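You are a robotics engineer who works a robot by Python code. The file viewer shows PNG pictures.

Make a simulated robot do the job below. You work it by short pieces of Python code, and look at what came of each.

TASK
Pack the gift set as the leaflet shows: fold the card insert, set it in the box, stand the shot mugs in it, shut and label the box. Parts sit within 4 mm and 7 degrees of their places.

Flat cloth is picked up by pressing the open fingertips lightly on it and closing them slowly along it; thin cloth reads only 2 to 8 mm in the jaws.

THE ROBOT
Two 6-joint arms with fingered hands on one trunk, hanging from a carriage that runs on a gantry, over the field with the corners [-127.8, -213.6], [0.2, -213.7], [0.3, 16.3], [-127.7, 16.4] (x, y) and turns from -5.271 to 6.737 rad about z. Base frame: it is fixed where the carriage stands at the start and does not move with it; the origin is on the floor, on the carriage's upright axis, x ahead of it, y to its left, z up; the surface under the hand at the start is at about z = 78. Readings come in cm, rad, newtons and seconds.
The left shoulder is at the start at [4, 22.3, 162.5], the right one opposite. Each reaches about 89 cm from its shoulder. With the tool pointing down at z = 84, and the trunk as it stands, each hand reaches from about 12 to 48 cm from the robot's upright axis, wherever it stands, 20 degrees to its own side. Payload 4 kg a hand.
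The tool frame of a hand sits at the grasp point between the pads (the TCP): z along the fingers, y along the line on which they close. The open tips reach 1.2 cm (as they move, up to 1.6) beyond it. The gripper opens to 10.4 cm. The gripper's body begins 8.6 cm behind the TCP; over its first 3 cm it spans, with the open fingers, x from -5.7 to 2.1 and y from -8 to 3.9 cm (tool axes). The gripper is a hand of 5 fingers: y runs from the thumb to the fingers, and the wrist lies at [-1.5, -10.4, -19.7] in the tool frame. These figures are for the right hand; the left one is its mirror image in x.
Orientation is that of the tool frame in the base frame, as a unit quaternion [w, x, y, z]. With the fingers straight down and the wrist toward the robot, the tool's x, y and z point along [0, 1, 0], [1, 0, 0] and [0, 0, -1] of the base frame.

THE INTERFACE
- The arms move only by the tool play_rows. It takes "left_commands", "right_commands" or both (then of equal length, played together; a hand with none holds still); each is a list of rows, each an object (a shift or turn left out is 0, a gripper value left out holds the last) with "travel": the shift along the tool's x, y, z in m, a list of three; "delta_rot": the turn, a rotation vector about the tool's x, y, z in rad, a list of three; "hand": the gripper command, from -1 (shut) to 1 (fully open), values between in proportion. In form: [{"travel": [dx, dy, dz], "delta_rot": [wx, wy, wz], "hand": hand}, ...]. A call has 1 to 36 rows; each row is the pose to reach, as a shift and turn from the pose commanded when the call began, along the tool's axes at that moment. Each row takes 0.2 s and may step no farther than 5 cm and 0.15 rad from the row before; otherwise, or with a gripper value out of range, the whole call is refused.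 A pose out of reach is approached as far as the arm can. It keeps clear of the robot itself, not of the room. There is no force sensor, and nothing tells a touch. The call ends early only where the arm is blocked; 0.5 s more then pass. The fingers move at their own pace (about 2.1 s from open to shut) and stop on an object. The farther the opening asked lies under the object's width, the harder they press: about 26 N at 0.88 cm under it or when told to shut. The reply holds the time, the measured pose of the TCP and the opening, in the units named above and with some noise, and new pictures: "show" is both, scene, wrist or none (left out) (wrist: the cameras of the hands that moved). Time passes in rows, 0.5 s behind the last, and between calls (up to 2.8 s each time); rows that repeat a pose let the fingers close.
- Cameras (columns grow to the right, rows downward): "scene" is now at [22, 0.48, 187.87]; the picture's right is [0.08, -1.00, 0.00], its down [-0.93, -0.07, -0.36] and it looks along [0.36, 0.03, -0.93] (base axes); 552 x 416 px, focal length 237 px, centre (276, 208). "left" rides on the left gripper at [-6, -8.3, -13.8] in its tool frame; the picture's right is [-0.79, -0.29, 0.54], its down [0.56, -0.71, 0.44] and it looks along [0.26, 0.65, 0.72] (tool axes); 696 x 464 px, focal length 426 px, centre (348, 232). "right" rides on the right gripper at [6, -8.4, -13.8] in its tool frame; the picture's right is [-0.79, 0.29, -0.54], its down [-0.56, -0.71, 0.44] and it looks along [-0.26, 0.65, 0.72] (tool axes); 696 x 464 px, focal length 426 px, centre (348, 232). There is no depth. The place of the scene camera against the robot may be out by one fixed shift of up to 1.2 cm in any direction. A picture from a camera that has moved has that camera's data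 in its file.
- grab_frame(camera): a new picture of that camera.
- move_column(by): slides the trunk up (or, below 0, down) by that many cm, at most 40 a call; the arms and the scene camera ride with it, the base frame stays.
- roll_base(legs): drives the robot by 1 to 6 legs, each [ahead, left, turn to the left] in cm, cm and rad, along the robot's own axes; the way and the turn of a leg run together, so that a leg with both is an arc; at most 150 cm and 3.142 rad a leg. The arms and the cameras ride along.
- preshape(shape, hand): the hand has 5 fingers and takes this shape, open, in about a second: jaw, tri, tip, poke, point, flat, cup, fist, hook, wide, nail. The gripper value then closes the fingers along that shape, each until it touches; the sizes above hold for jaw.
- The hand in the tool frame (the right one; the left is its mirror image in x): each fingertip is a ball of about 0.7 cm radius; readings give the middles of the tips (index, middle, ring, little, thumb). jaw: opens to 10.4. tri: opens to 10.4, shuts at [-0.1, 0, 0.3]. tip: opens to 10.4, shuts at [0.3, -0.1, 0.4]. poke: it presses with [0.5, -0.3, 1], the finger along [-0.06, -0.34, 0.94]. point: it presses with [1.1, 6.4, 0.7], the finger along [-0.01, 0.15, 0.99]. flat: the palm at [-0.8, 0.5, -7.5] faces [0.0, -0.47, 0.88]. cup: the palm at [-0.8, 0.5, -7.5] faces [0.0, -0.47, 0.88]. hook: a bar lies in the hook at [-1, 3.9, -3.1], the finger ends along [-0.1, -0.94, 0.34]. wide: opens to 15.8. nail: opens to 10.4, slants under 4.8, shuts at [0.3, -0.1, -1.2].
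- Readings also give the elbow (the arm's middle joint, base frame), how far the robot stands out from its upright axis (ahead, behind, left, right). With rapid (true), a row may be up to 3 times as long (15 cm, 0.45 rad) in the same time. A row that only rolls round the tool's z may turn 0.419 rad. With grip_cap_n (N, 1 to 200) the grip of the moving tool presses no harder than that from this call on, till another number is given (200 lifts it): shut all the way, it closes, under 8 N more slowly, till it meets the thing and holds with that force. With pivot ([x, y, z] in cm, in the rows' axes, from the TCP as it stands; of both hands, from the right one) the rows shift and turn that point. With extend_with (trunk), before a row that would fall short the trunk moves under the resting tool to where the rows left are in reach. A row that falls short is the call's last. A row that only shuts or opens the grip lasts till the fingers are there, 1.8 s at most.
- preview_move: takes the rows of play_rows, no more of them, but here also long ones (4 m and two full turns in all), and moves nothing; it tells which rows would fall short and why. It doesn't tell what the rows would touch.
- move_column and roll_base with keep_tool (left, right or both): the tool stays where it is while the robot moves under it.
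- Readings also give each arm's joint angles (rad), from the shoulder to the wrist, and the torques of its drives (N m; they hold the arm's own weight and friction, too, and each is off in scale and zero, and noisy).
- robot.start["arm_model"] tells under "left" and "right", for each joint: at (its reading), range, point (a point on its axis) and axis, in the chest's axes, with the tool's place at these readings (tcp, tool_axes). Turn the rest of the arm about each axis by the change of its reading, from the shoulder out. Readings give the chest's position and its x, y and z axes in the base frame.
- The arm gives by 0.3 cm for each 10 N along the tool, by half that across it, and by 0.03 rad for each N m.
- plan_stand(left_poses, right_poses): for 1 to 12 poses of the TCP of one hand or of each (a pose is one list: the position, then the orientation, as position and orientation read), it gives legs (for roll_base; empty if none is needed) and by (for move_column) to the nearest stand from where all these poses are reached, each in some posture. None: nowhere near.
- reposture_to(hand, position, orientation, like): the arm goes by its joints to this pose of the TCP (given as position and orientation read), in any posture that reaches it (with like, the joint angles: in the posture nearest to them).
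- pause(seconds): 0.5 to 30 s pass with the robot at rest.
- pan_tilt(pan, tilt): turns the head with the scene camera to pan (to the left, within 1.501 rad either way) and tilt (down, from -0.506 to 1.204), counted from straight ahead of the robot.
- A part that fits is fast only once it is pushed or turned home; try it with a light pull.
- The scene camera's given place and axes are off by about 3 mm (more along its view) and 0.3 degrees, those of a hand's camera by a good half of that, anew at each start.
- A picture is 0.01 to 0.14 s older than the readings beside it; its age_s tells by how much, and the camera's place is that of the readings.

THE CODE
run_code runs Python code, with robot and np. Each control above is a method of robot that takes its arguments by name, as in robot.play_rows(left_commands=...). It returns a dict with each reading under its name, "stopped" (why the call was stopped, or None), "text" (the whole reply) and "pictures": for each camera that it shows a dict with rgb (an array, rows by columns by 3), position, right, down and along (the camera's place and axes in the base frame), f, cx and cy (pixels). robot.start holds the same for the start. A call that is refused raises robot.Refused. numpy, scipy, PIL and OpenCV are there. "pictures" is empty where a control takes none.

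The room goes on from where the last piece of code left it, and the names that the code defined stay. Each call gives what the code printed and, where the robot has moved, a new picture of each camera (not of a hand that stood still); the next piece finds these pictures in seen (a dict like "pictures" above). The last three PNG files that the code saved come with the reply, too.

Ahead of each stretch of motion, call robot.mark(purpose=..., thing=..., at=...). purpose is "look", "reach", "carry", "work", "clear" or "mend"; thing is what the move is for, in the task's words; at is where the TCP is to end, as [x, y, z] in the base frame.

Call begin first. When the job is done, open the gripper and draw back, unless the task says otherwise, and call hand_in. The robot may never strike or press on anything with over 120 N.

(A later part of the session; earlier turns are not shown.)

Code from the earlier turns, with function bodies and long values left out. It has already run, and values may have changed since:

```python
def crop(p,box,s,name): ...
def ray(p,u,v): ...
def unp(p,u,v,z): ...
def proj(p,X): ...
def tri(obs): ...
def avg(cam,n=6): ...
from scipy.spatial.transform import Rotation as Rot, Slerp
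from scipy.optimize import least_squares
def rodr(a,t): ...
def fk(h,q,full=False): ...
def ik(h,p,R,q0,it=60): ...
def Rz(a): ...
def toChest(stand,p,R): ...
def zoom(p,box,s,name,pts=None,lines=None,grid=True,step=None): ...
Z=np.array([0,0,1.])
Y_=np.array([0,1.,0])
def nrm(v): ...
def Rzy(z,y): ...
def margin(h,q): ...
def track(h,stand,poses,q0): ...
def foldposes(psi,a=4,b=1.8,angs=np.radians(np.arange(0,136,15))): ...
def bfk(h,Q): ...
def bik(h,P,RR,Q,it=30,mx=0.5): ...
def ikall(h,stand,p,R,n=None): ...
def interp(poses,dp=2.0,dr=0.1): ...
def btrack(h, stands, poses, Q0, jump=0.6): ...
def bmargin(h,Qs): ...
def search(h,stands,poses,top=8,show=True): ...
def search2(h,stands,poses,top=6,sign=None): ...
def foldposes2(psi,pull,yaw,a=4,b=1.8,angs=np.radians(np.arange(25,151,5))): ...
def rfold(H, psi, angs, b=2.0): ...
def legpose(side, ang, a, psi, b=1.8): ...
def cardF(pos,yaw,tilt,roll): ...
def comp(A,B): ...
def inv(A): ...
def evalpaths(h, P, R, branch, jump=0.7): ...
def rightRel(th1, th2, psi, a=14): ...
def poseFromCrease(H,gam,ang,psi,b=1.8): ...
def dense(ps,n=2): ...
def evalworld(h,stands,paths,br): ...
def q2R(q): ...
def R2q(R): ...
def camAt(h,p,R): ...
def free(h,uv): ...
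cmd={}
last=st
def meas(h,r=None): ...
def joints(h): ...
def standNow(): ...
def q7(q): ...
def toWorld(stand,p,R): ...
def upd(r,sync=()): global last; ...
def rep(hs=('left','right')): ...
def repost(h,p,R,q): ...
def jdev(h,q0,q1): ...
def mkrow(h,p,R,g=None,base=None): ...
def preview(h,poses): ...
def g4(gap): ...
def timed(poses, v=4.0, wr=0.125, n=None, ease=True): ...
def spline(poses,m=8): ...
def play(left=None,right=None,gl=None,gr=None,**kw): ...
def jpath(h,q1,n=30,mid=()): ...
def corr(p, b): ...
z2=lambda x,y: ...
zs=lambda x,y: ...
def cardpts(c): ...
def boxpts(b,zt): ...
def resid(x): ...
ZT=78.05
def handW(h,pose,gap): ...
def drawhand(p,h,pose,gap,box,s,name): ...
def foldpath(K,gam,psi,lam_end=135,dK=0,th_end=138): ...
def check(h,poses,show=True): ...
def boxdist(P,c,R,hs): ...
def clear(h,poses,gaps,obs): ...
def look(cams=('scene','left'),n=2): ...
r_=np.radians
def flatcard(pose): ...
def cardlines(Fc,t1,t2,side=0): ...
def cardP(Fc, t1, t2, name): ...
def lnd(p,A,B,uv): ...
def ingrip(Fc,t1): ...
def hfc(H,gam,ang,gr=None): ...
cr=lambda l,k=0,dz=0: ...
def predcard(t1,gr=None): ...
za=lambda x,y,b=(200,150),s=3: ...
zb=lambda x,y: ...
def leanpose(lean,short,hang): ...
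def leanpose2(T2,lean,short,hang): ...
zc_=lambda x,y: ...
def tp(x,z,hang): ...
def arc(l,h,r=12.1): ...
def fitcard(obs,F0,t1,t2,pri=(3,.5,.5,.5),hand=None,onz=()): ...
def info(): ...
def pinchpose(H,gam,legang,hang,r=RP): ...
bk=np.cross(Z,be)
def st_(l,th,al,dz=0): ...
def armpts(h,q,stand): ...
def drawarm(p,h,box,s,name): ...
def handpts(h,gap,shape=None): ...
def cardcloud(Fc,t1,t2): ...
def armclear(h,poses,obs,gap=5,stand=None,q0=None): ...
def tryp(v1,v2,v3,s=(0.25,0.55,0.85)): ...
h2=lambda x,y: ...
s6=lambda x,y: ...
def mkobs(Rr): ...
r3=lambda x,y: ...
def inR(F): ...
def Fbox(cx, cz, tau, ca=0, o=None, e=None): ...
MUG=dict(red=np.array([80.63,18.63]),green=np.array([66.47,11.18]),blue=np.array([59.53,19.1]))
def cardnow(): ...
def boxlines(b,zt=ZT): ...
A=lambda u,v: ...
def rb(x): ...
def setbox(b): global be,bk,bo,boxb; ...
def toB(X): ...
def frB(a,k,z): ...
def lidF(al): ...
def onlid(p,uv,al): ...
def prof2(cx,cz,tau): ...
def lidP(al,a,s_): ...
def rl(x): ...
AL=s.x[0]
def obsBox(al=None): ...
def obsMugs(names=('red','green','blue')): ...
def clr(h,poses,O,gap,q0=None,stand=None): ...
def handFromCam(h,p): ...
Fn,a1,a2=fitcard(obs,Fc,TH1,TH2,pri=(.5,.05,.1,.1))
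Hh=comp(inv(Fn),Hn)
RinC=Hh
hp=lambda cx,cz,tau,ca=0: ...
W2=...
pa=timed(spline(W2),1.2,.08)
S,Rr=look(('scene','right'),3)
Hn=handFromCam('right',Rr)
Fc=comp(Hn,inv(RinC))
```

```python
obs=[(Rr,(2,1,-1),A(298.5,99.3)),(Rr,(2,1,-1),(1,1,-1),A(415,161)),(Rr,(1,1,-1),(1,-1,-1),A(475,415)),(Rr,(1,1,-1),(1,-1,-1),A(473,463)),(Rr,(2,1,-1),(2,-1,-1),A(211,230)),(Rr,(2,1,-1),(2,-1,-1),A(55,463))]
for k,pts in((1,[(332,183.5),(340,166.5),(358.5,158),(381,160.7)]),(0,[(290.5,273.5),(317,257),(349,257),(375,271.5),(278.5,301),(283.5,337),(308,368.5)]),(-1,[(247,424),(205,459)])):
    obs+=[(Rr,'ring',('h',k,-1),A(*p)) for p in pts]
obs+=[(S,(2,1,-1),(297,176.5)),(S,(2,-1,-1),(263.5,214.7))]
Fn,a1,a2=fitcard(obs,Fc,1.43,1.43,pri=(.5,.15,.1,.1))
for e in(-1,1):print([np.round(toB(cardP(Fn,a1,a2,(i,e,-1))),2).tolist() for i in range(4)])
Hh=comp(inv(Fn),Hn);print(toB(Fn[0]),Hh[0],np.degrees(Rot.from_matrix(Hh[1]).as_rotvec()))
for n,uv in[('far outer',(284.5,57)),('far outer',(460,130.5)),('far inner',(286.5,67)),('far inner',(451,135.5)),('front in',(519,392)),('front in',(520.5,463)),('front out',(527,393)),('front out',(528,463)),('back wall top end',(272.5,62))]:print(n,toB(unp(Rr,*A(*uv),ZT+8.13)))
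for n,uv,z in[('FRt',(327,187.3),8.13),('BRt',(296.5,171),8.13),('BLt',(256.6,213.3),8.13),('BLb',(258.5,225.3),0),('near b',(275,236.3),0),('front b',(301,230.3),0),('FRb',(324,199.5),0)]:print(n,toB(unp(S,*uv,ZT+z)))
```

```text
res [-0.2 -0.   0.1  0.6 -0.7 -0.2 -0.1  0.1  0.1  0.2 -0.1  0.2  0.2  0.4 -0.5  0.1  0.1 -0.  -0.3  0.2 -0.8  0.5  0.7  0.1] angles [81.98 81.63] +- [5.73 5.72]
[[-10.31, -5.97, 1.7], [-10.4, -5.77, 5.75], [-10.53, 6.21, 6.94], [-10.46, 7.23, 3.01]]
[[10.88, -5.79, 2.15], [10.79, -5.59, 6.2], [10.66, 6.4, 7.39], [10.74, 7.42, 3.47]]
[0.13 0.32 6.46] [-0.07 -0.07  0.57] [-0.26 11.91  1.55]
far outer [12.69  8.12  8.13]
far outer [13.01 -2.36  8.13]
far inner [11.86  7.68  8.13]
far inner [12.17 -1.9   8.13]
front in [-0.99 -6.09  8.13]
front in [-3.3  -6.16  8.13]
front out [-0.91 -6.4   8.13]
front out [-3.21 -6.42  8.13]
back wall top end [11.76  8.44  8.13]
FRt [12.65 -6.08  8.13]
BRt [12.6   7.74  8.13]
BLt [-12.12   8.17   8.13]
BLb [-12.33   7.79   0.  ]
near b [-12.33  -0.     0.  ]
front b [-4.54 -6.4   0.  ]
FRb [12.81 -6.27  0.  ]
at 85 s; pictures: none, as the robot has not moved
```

```python
RinC=Hh
tg=comp(Fbox(0.65,4.05,-5,0.25),(RinC[0],rodr(Y_,r_(12))))
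Rt=Fbox(0,0,0)[1];print('now rot in box',np.degrees(Rot.from_matrix(Rt.T@cmd['right'][1]).as_rotvec()),'target',np.degrees(Rot.from_matrix(Rt.T@tg[1]).as_rotvec()),toB(cmd['right'][0]),toB(tg[0]))
tg=(tg[0],Rt@Rot.from_rotvec(r_(np.array([-0.5,7.5,1.2]))).as_matrix())
pa=timed([cmd['right'],tg],0.7,.05);check('right',pa)
t0=np.array(last['right_torques']) if 'right_torques' in last else None
print([k for k in last if 'right' in k])
robot.mark(purpose='carry',thing='card insert',at=pa[-1][0].tolist())
play(right=pa);rep()
if t0 is not None:print(t0,np.array(last['right_torques'])-t0)
S,Rr=look(('scene','right'),3);Hn=handFromCam('right',Rr);Fc=comp(Hn,inv(RinC));print(toB(Fc[0]))
zoom(S,(236,125,376,255),9,'/tmp/a.png')
zoom(Rr,(0,0,696,464),1.8,'/tmp/b.png',lines=cardlines(Fc,1.43,1.43,-1))
```

```text
now rot in box [-1.39 17.38  0.95] target [0. 7. 0.] [0.01 0.07 5.86] [0.18 0.53 3.48]
right rows 6 fail -1 margin 0.38 maxstep 0.05 qend [ 0.46 -0.02  1.06 -0.62 -1.22  1.38]
['right_position', 'right_orientation', 'right_finger_gap', 'right_shape', 'right_fingertips', 'right_joint angles', 'right_joint torques', 'right_elbow', "right joints allow a turn about the tool's z of"]
t 87.0 stand [ -0.18  16.3    0.8  131.16]
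left [ 20.92  53.82 110.69] z [ 0.95 -0.32  0.02] y [-0.13 -0.35  0.93] gap 3.93 q [-0.01  0.46  1.9   2.6  -1.15 -1.98] err [ 0.02  0.   -0.01] [-0.002, -0.002, -0.0]
right [67.05 35.36 81.73] z [ 0.06  0.12 -0.99] y [ 0.92 -0.4   0.01] gap 8.67 q [ 0.46 -0.02  1.07 -0.63 -1.22  1.38] err [0.03 0.   0.2 ] [0.001, -0.005, -0.001]
[0.29 0.84 4.06]
at 87 s; pictures: scene, right, a.png, b.png
```

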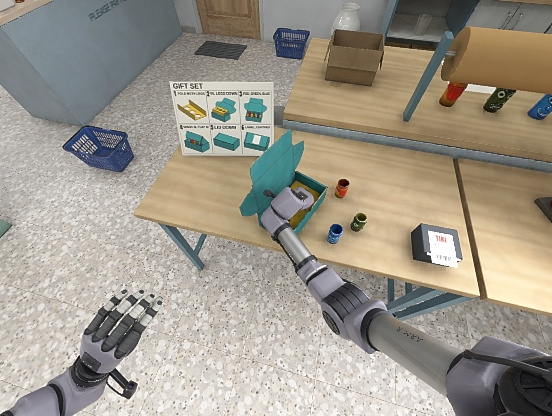

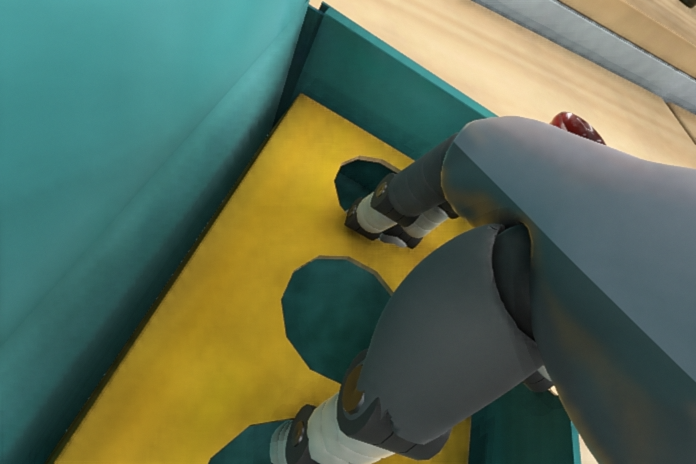

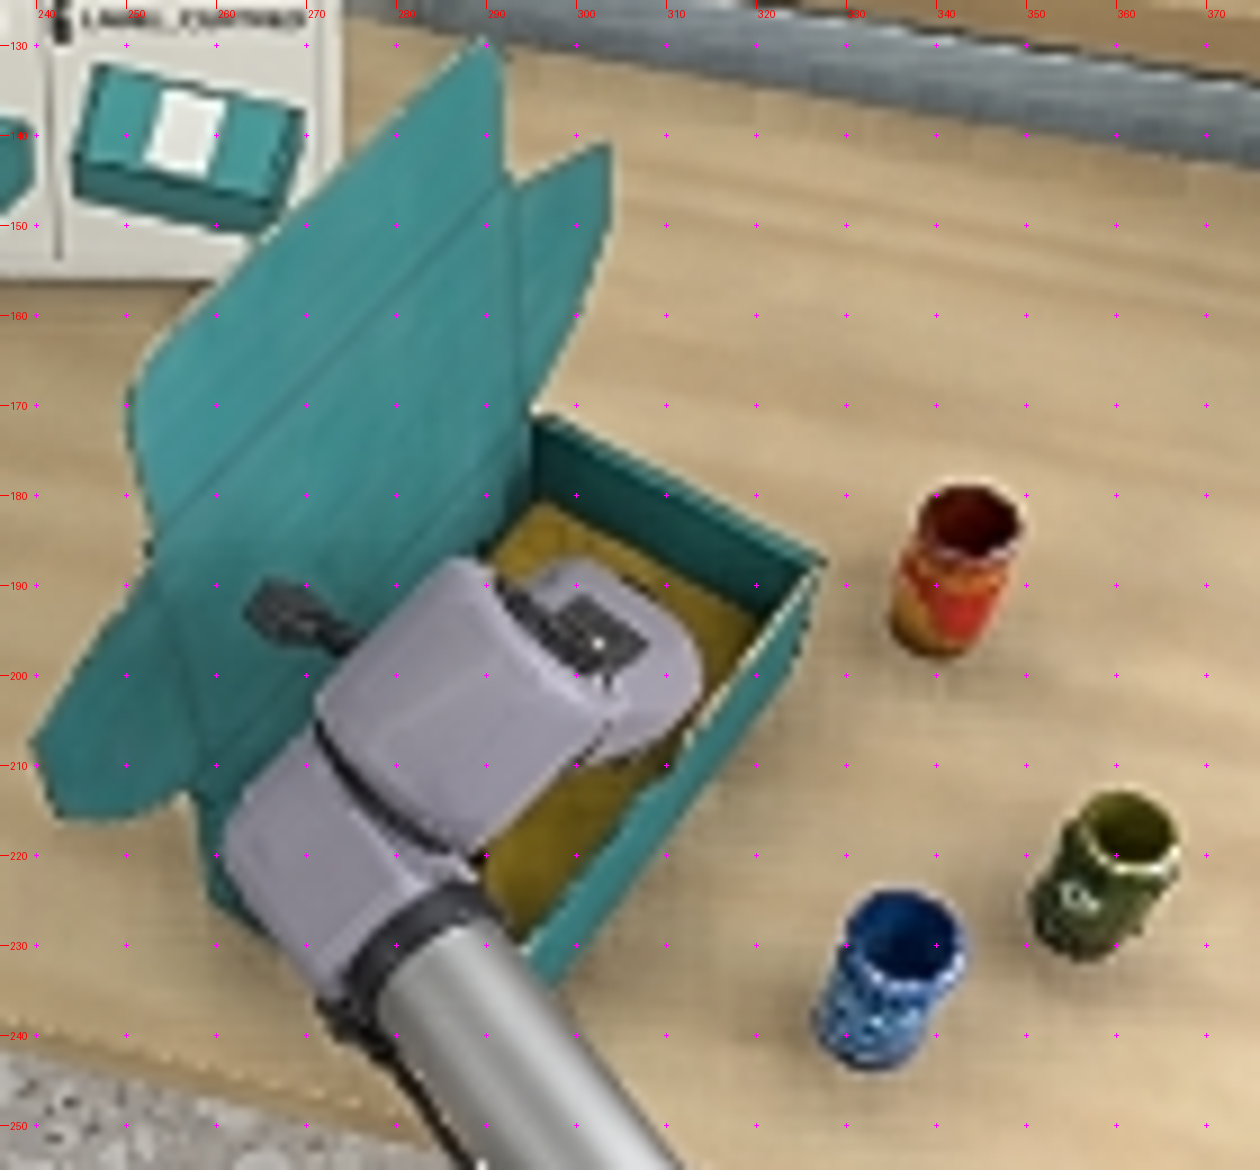

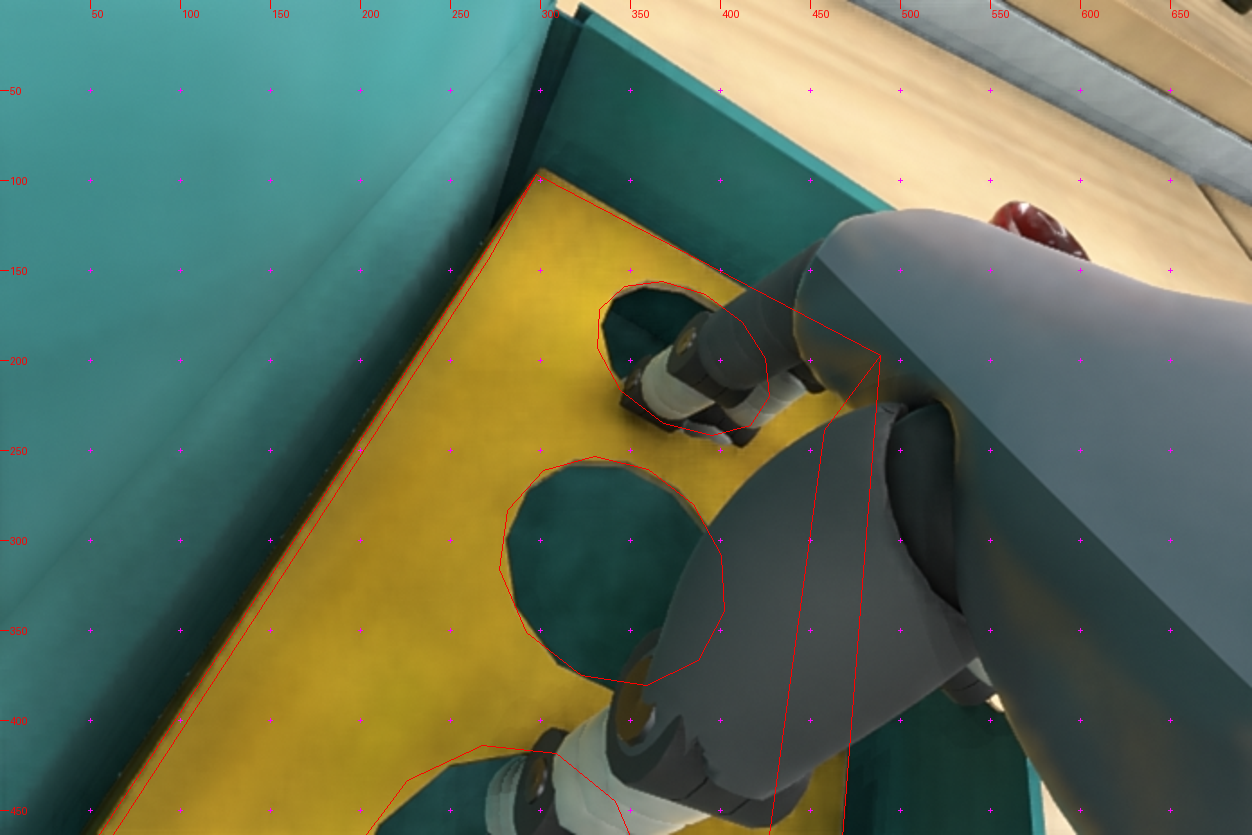

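```python
def vtx(p,uv,w=4):
    return uv
zoom(Rr,(260,0,500,220),5.5,'/tmp/a.png')
zoom(Rr,(0,230,600,464),2.2,'/tmp/b.png')
print(last['right_joint torques'])
```

```text
[15.84, 1.51, -0.66, 4.73, -0.77, 0.11, 0.08]
at 87 s; pictures: a.png, b.png
```

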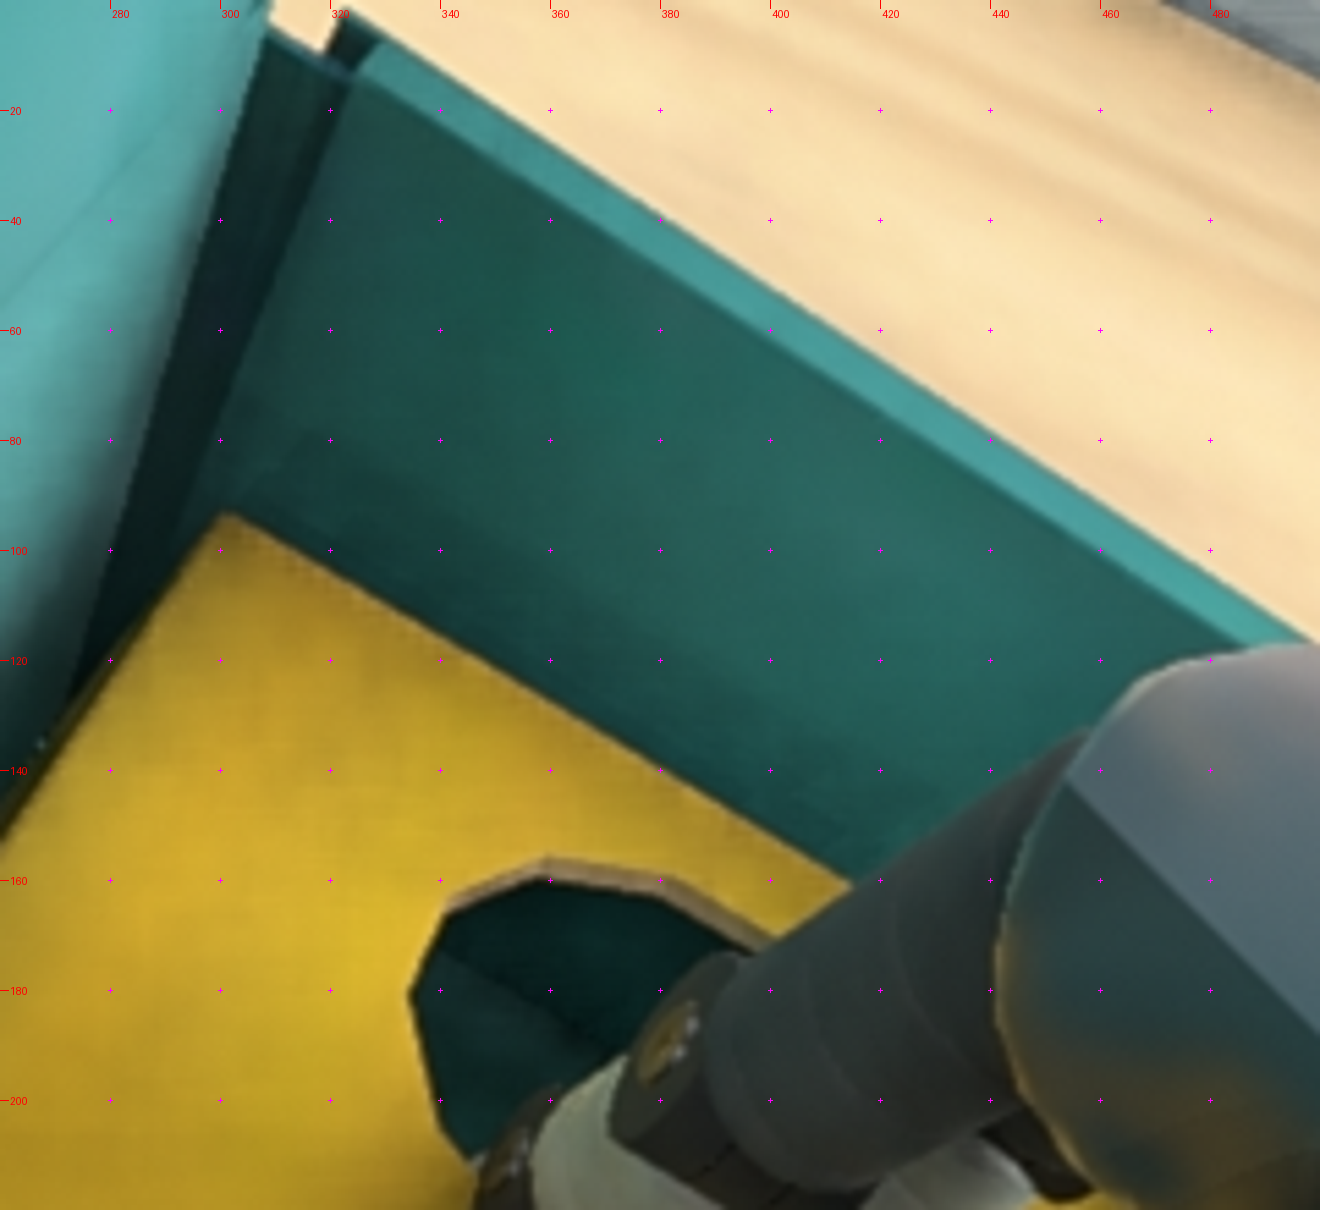

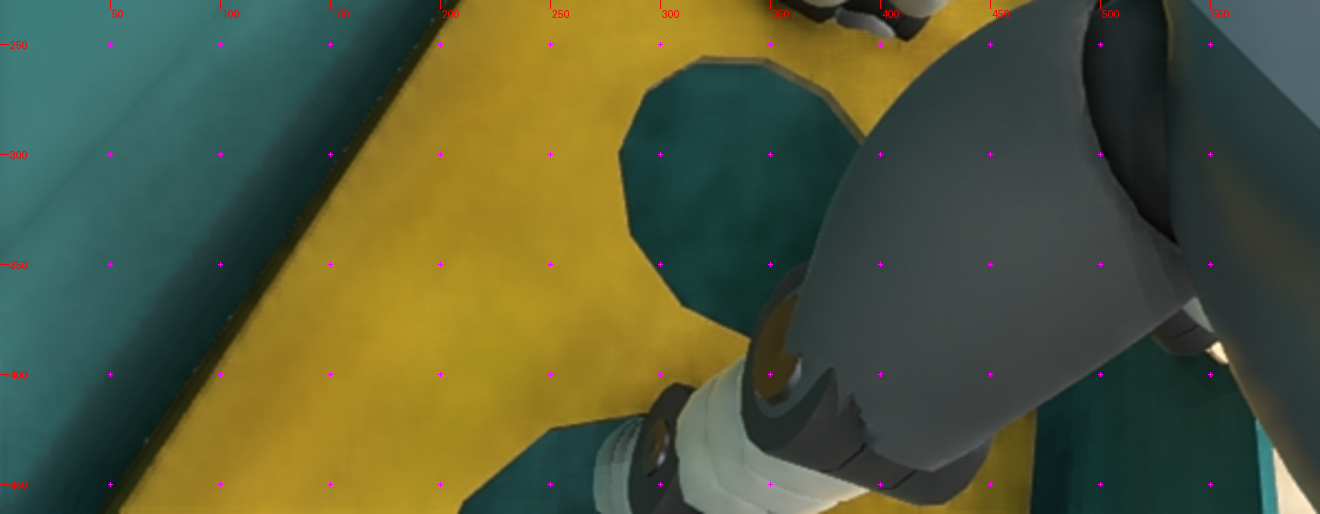

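```python
obs=[(Rr,(2,1,-1),A(301,92.5)),(Rr,(2,1,-1),(1,1,-1),A(415,161)),(Rr,(1,1,-1),(1,-1,-1),A(471,418)),(Rr,(1,1,-1),(1,-1,-1),A(468.5,463)),(Rr,(2,1,-1),(2,-1,-1),A(210,230)),(Rr,(2,1,-1),(2,-1,-1),A(54.5,463))]
for k,pts in((1,[(334,180.5),(341,164),(359.5,155.7),(382,159.5)]),(0,[(292.5,271),(318.5,255),(349.5,256.5),(376.5,271.5),(281,299),(286,335.5),(310,368.5)]),(-1,[(250,424),(210.5,457)])):
    obs+=[(Rr,'ring',('h',k,-1),A(*p)) for p in pts]
Fn,a1,a2=fitcard(obs,Fc,1.43,1.43,pri=(.5,.15,.1,.1))
for e in(-1,1):print([np.round(toB(cardP(Fn,a1,a2,(i,e,-1))),2).tolist() for i in range(4)])
Hh=comp(inv(Fn),Hn);print(toB(Fn[0]),Hh[0],np.degrees(Rot.from_matrix(Hh[1]).as_rotvec()))
for n,uv in[('far outer',(323,1.5)),('far outer',(498,116)),('far inner',(324.5,13)),('far inner',(485,118)),('front in',(571,420)),('front in',(574,463)),('front out',(581,463)),('back wall top end',(308.5,4))]:print(n,toB(unp(Rr,*A(*uv),ZT+8.13)))
print('floor edge',toB(unp(Rr,*A(340,173),ZT+.3)),toB(unp(Rr,*A(368,189),ZT+.3)))
```

```text
res [-0.3  0.1  0.1  0.3 -0.5 -0.5  0.   0.1  0.3  0.2 -0.2  0.5  0.4  0.1 -0.2  0.2  0.1  0.1 -0.3  0.1] angles [81.98 81.49] +- [5.73 5.73]
[[-10.23, -5.92, 0.17], [-10.27, -5.3, 4.18], [-10.37, 6.75, 4.12], [-10.34, 7.36, 0.11]]
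[[10.97, -5.75, 0.36], [10.93, -5.13, 4.37], [10.83, 6.92, 4.31], [10.86, 7.53, 0.3]]
[0.28 0.81 4.13] [-0.08 -0.06  0.64] [-0.36  8.08  1.8 ]
far outer [12.65  7.92  8.13]
far outer [12.71 -2.5   8.13]
far inner [11.77  7.53  8.13]
far inner [11.76 -1.73  8.13]
front in [-1.75 -6.05  8.13]
front in [-3.02 -6.04  8.13]
front out [-2.92 -6.32  8.13]
back wall top end [11.65  8.34  8.13]
floor edge [11.45  2.81  0.3 ] [11.48  0.8   0.3 ]
at 87 s; pictures: none, as the robot has not moved
```

```python
HOLE={n:cardP(Fn,1.43,1.43,('h',k,-1)) for n,k in(('red',-1),('green',0),('blue',1))};print(HOLE)
FinsN=Fn
c=frB(0.22,0.72,0);setbox([c[0],c[1],boxb[2]+r_(0.4),*boxb[3:]]);AL=r_(99);HK=7.2
def dn(hd,tilt=0):
    y=np.array([np.cos(r_(hd)),np.sin(r_(hd)),0]);return rodr(np.cross(-Z,y),r_(tilt))@Rzy(-Z,y)
p0,R0_=cmd['right'];HD=60
hov=(np.r_[MUG['red'],ZT+12],dn(HD))
up=[(p0+Z*z,R0_) for z in(0,0,0,.8,2.2)]
W=[up[-1],(p0+Z*6.5-bk*.3,R0_),(frB(3,-4.5,13.5),dn(5,0)),(frB(11,-8,14),dn(40)),hov]
pa=up[1:]+timed(spline(W),3,.14)
check('right',pa);clr('right',pa,{**obsBox(),**obsMugs()},10.4)
g=[1]*7+[g4(8.0)]
```

```text
{'red': array([60.97, 38.04, 82.27]), 'green': array([67.21, 35.58, 82.33]), 'blue': array([73.44, 33.12, 82.39])}
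right rows 18 fail -1 margin 0.38 maxstep 0.23 qend [ 0.56  0.67  1.07  0.92 -1.17 -0.6 ]
{'front': (0.2, 0), 'back': (5.1, 0), 'near': (4.6, 4), 'far': (4.6, 0), 'lid': (2.9, 0), 'wings': (2.9, 0), 'table': (2.3, 0), 'red': (4.0, 17), 'green': (7.2, 15), 'blue': (7.0, 11)}
at 87 s; pictures: none, as the robot has not moved
```

```python
robot.mark(purpose='clear',thing='card insert',at=(p0+Z*6.5).tolist())
play(right=[(p0,R0_)],gr=1)
pa=timed(spline([(p0,R0_),(p0+Z*3,R0_)]+W[1:]),3,.14)
robot.mark(purpose='reach',thing='red shot mug',at=hov[0].tolist())
play(right=pa,gr=[1]*6+[g4(8.0)]);rep()
S,Rr=look(('scene','right'),3);Hn=handFromCam('right',Rr);print(Hn[0]-cmd['right'][0])
circ=lambda c,r,n=25:[np.array(c)+r*np.array([np.cos(t),np.sin(t),0]) for t in np.linspace(0,2*np.pi,n)]
zoom(S,(236,125,376,255),9,'/tmp/a.png',lines=cardlines(Fn,1.43,1.43,-1)[-3:]+boxlines(boxb))
zoom(Rr,(0,0,696,464),1.8,'/tmp/b.png',lines=cardlines(Fn,1.43,1.43,-1)+boxlines(boxb)+[circ(np.r_[MUG['red'],ZT+z],2.4) for z in(0,7.4)])
```

```text
t 96.0 stand [ -0.2   16.32   0.8  131.15]
left [ 20.9   53.84 110.7 ] z [ 0.95 -0.32  0.02] y [-0.13 -0.35  0.93] gap 3.93 q [-0.01  0.46  1.9   2.6  -1.15 -1.98] err [0.   0.02 0.  ] [0.001, -0.001, -0.001]
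right [80.56 18.61 89.97] z [ 0.  0. -1.] y [0.5  0.87 0.  ] gap 7.82 q [ 0.56  0.67  1.08  0.92 -1.17 -0.6 ] err [-0.07 -0.02 -0.08] [0.004, -0.001, 0.004]
[-0.01 -0.05  0.02]
at 96 s; pictures: scene, right, a.png, b.png
```

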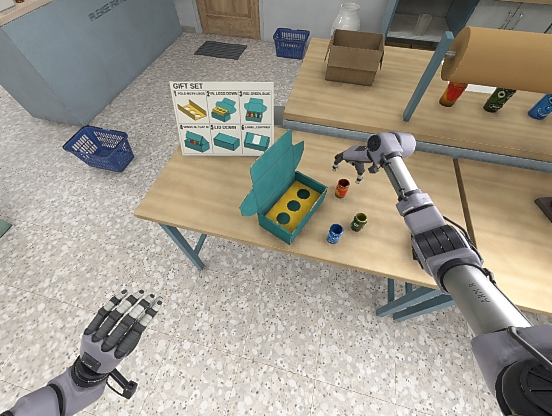

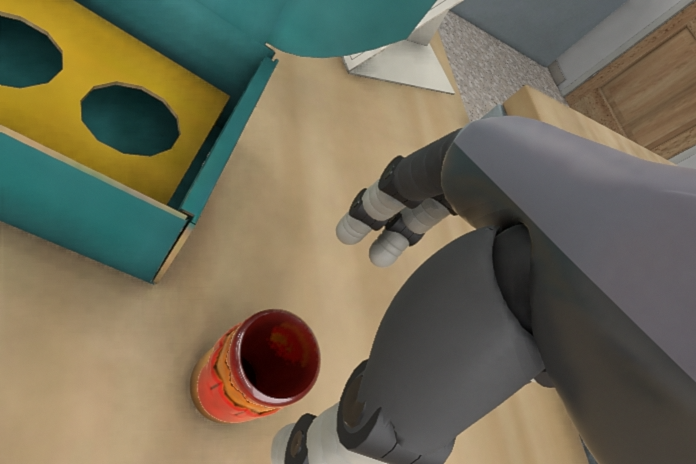

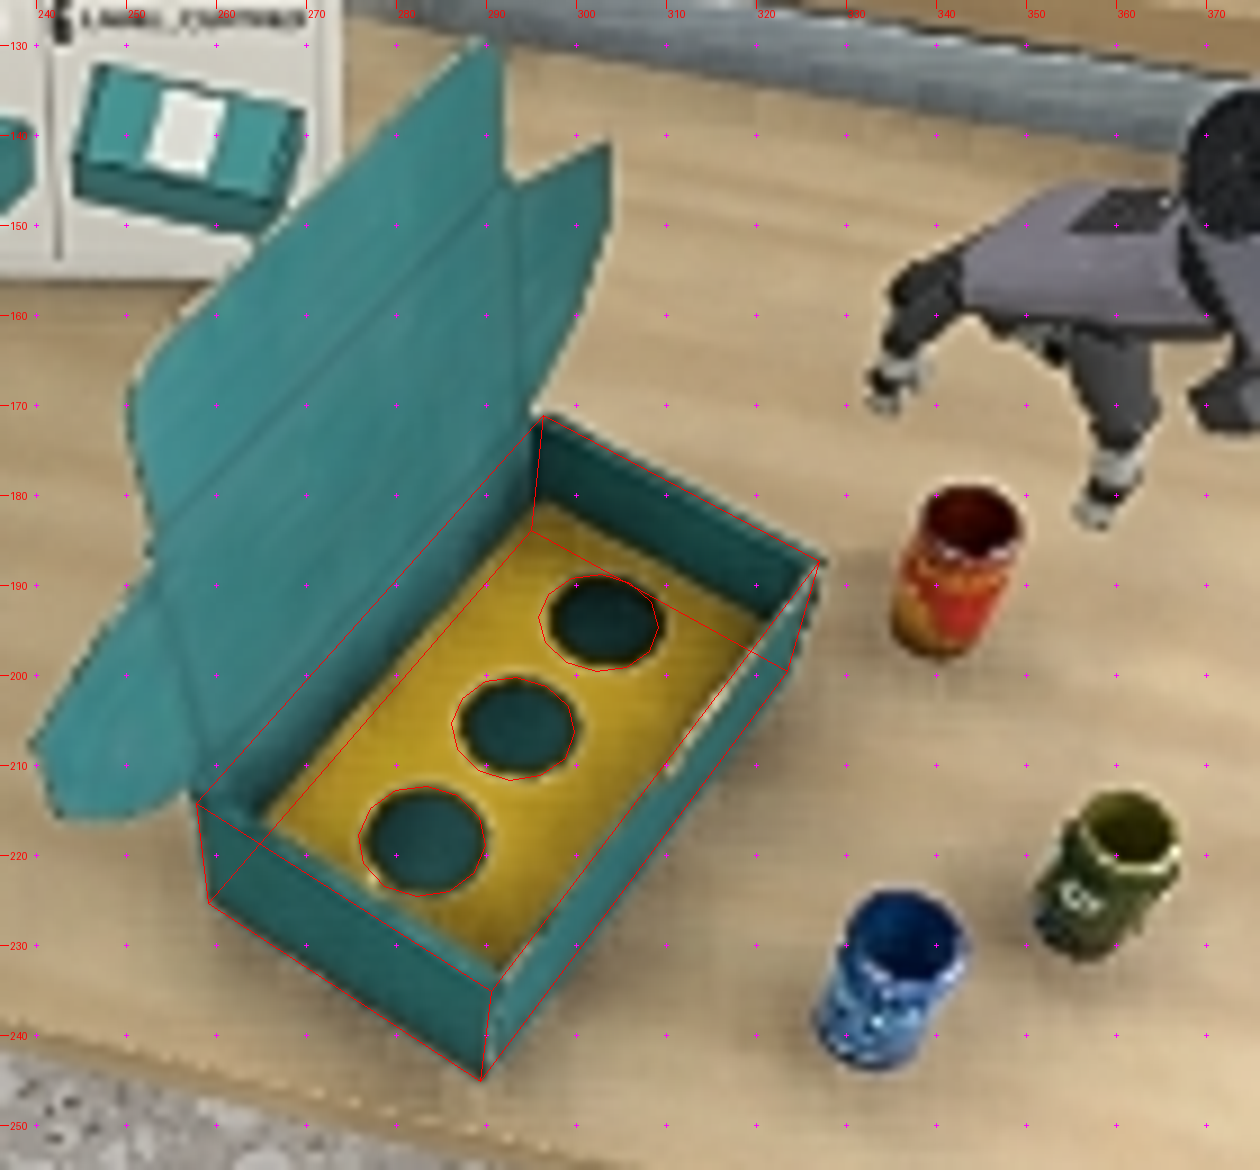

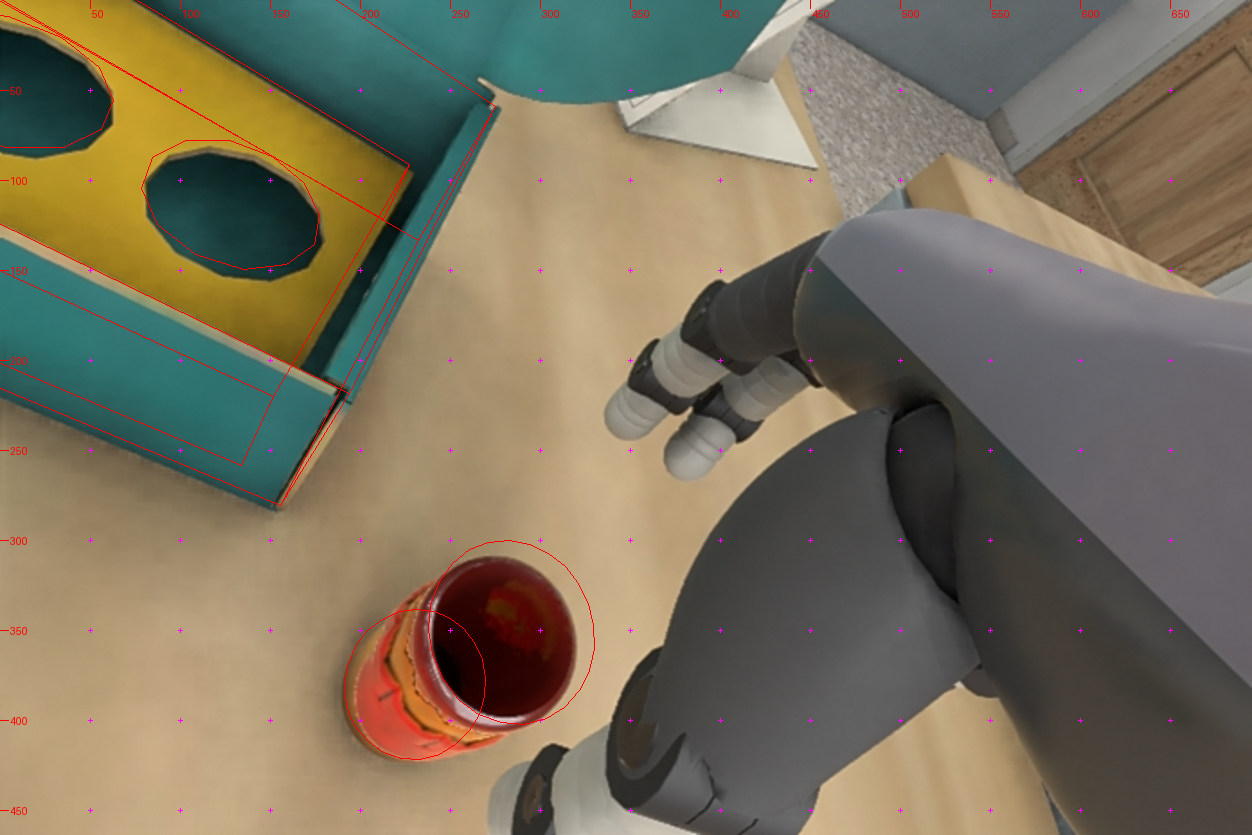

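```python
zoom(Rr,(180,295,340,435),8,'/tmp/a.png')
zoom(Rr,(0,0,300,300),4,'/tmp/b.png')
zoom(S,(325,170,375,250),15,'/tmp/c.png',step=5)
```

```text
at 96 s; pictures: a.png, b.png, c.png
```

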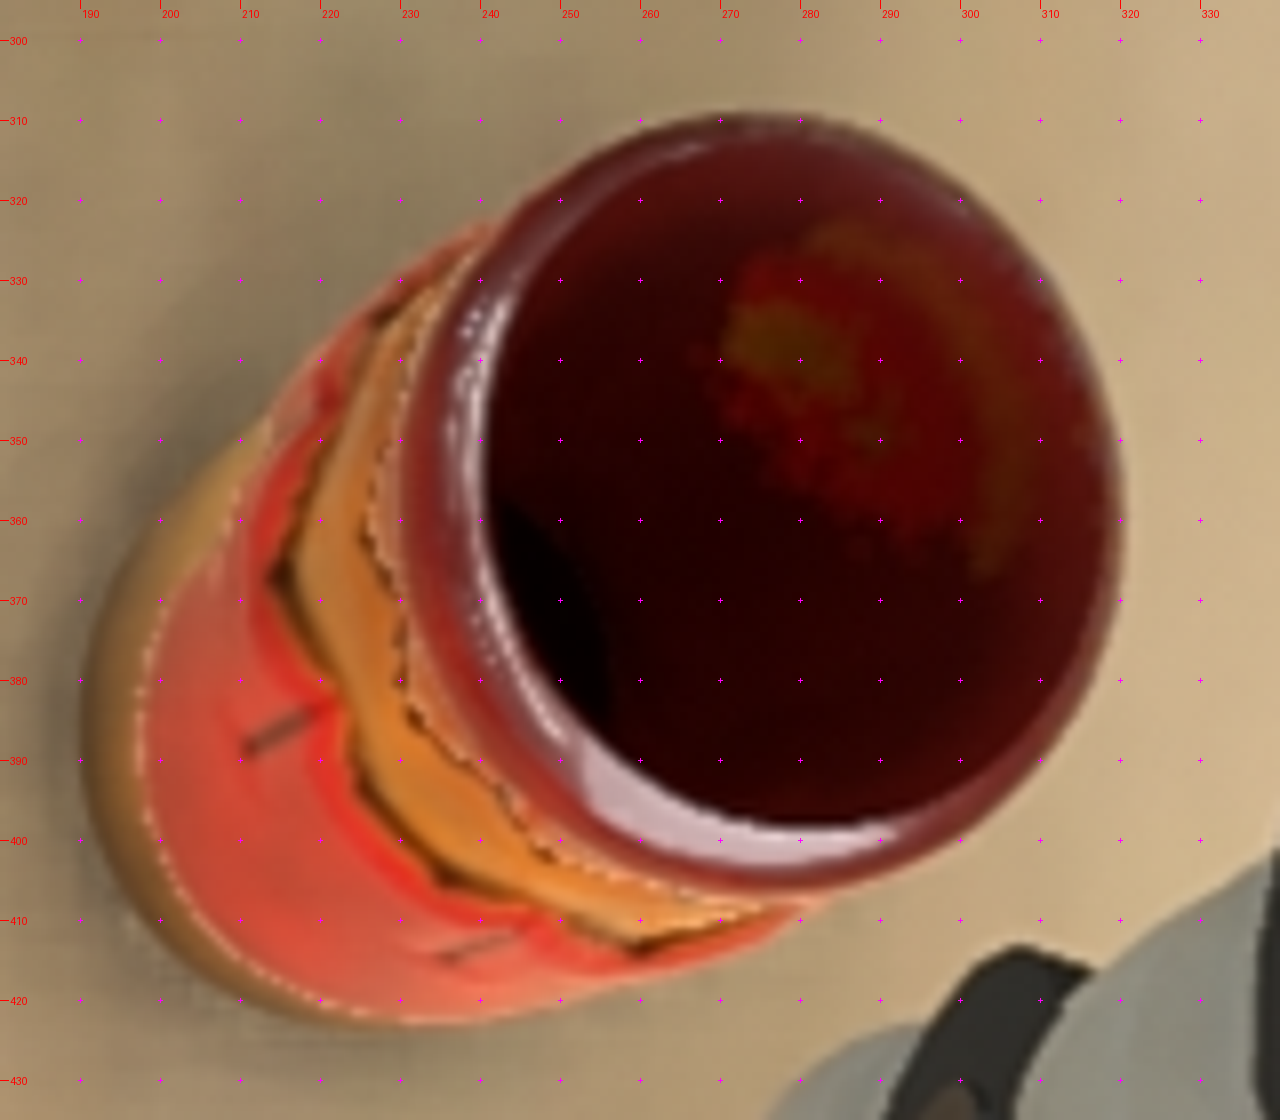

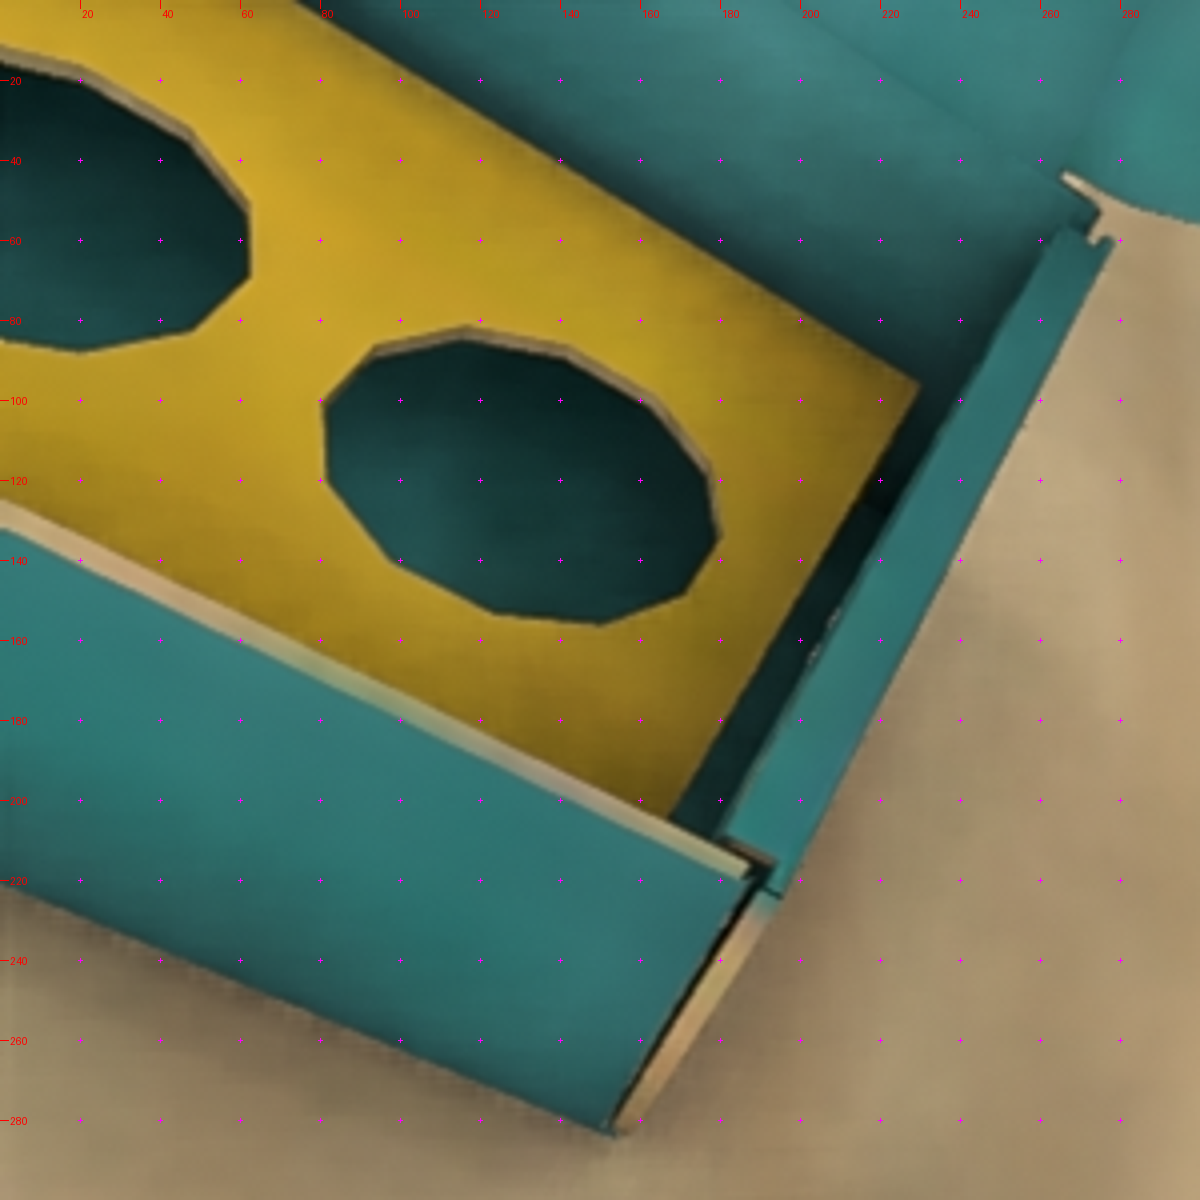

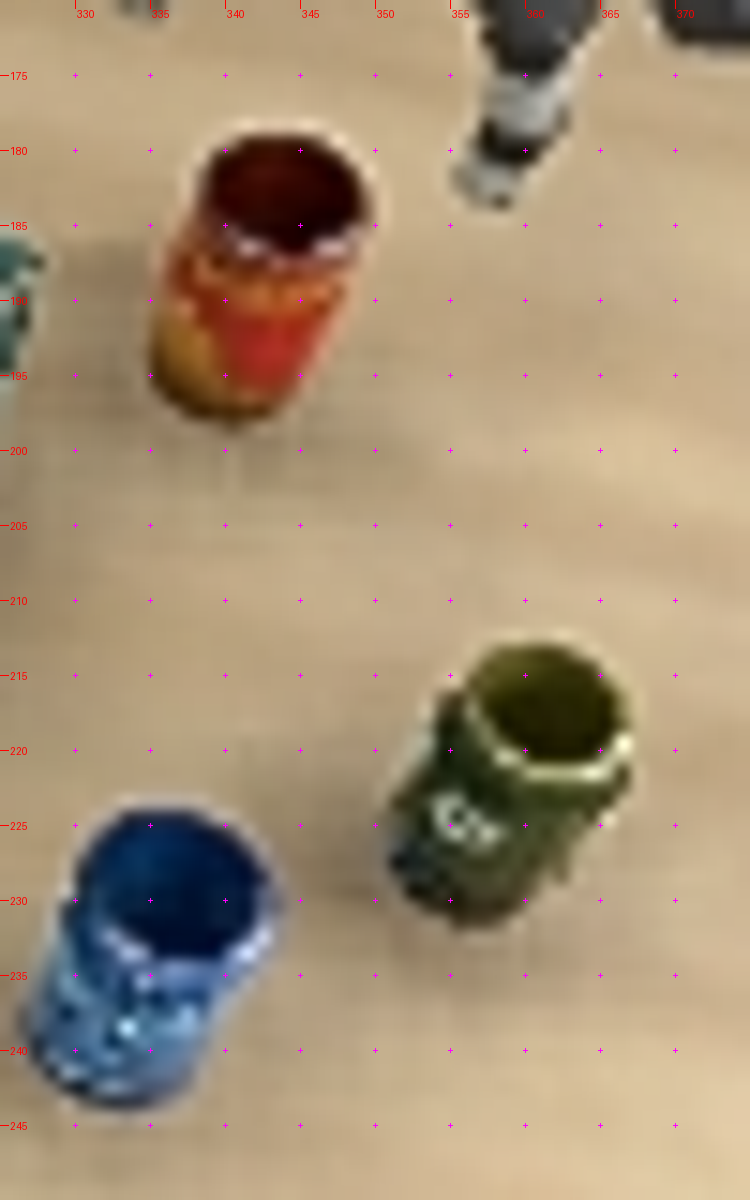

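```python
def ringres(p,uv,c,r,n=Z):
    d=ray(p,*uv);t=((c-p['position'])@n)/(d@n);return np.linalg.norm(p['position']+t*d-c)-r
def fitmug(tops,bots,c0,h0=7.3):
    def res(x):
        r=[ringres(p,uv,np.array([x[0],x[1],ZT+x[2]]),x[3])/(.15 if p['f']<300 else .05) for p,uv in tops]
        r+=[ringres(p,uv,np.array([x[0],x[1],ZT+.35]),x[4])/(.15 if p['f']<300 else .05) for p,uv in bots]
        return np.r_[r,(x[4]-2.35)/.08,(x[2]-h0)/.5]
    s=least_squares(res,[*c0,h0,2.2,2.35]);print(s.x,np.round(s.fun,1),np.sqrt(np.diag(np.linalg.inv(s.jac.T@s.jac))));return s.x
tops=[(Rr,A(*u)) for u in[(275,308.8),(300,318.5),(315,337),(320.7,360),(313,386),(297,401),(275,405),(243,388),(234,355),(246,321)]]+[(S,u) for u in[(343.5,178.7),(349.6,183),(338,183),(344,187.5)]]
bots=[(Rr,A(*u)) for u in[(190,385),(195.5,363),(193,400),(200,410),(212,420)]]+[(S,u) for u in[(340.5,198.2),(335,193.5)]]
mr=fitmug(tops,bots,MUG['red'])
def fithole(p,pts,c0,z=ZT+4.28):
    s=least_squares(lambda x:[ringres(p,A(*u),np.array([x[0],x[1],z]),x[2]) for u in pts],[*c0[:2],2.6]);print(s.x,'box',toB(np.r_[s.x[:2],z]),'prev',toB(c0),np.abs(s.fun).max());return np.r_[s.x[:2],z]
fithole(Rr,[(80.3,100),(93,86),(116.5,81.3),(142,86),(164,99),(178,116),(180.3,134),(171,149),(150,156.3),(123.5,153.5),(97.5,140),(81.3,120.5)],HOLE['blue'])
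fithole(Rr,[(20.5,16),(47.5,31),(62.3,50),(62.7,69.5),(48,82.7),(20,88)],HOLE['green'])
```

```text
[80.14 18.48  7.36  2.21  2.18] [ 0.2 -0.7 -0.6  0.1 -0.1  0.1  0.1  1.4 -0.7  0.2  1.5  0.9 -0.2 -1.9  0.3  1.5 -0.2 -1.3 -0.5 -1.2 -2.  -2.1  0.1] [0.05 0.03 0.11 0.02 0.05]
[73.45 32.96  2.67] box [ 6.83 -0.05  4.28] prev [6.76 0.1  4.34] 0.014443897584051513
[67.13 35.49  2.67] box [ 0.02 -0.02  4.28] prev [0.06 0.09 4.28] 0.021793468553205297
at 96 s; pictures: none, as the robot has not moved
```

```python
Rprev=Rr;tops_prev=tops;bots_prev=bots
MUG['red']=np.array([80.17,18.5]);GZ=6.15
tg=(np.r_[MUG['red'],ZT+GZ],dn(HD))
pa=timed([cmd['right'],(tg[0]+Z*3,tg[1]),tg],2.2);check('right',pa)
robot.mark(purpose='reach',thing='red shot mug',at=tg[0].tolist())
play(right=pa,gr=g4(6.6));rep()
Rr,=look(('right',),2);Hn=handFromCam('right',Rr);print(Hn[0]-cmd['right'][0])
Ro=lambda p:{**p,'cx':p['cx']+2,'cy':p['cy']+2.5}
zoom(Ro(Rr),(200,180,440,464),4.5,'/tmp/a.png',lines=[circ(np.r_[mr[:2],ZT+mr[2]],mr[3]),circ(np.r_[mr[:2],ZT+.35],mr[4])])
```

```text
right rows 5 fail -1 margin 0.85 maxstep 0.06 qend [ 0.57  0.62  0.9   0.92 -1.05 -0.73]
t 97.4 stand [ -0.2   16.3    0.8  131.15]
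left [ 20.89  53.82 110.69] z [ 0.95 -0.32  0.02] y [-0.13 -0.35  0.93] gap 3.93 q [-0.01  0.46  1.9   2.6  -1.15 -1.98] err [-0.01  0.   -0.01] [0.001, -0.001, -0.001]
right [80.31 18.65 84.17] z [ 0.  0. -1.] y [0.5  0.87 0.  ] gap 6.52 q [ 0.58  0.62  0.9   0.92 -1.05 -0.73] err [ 0.14  0.15 -0.03] [0.003, -0.003, 0.002]
[ 0.27  0.24 -0.13]
at 97 s; pictures: scene, right, a.png
```

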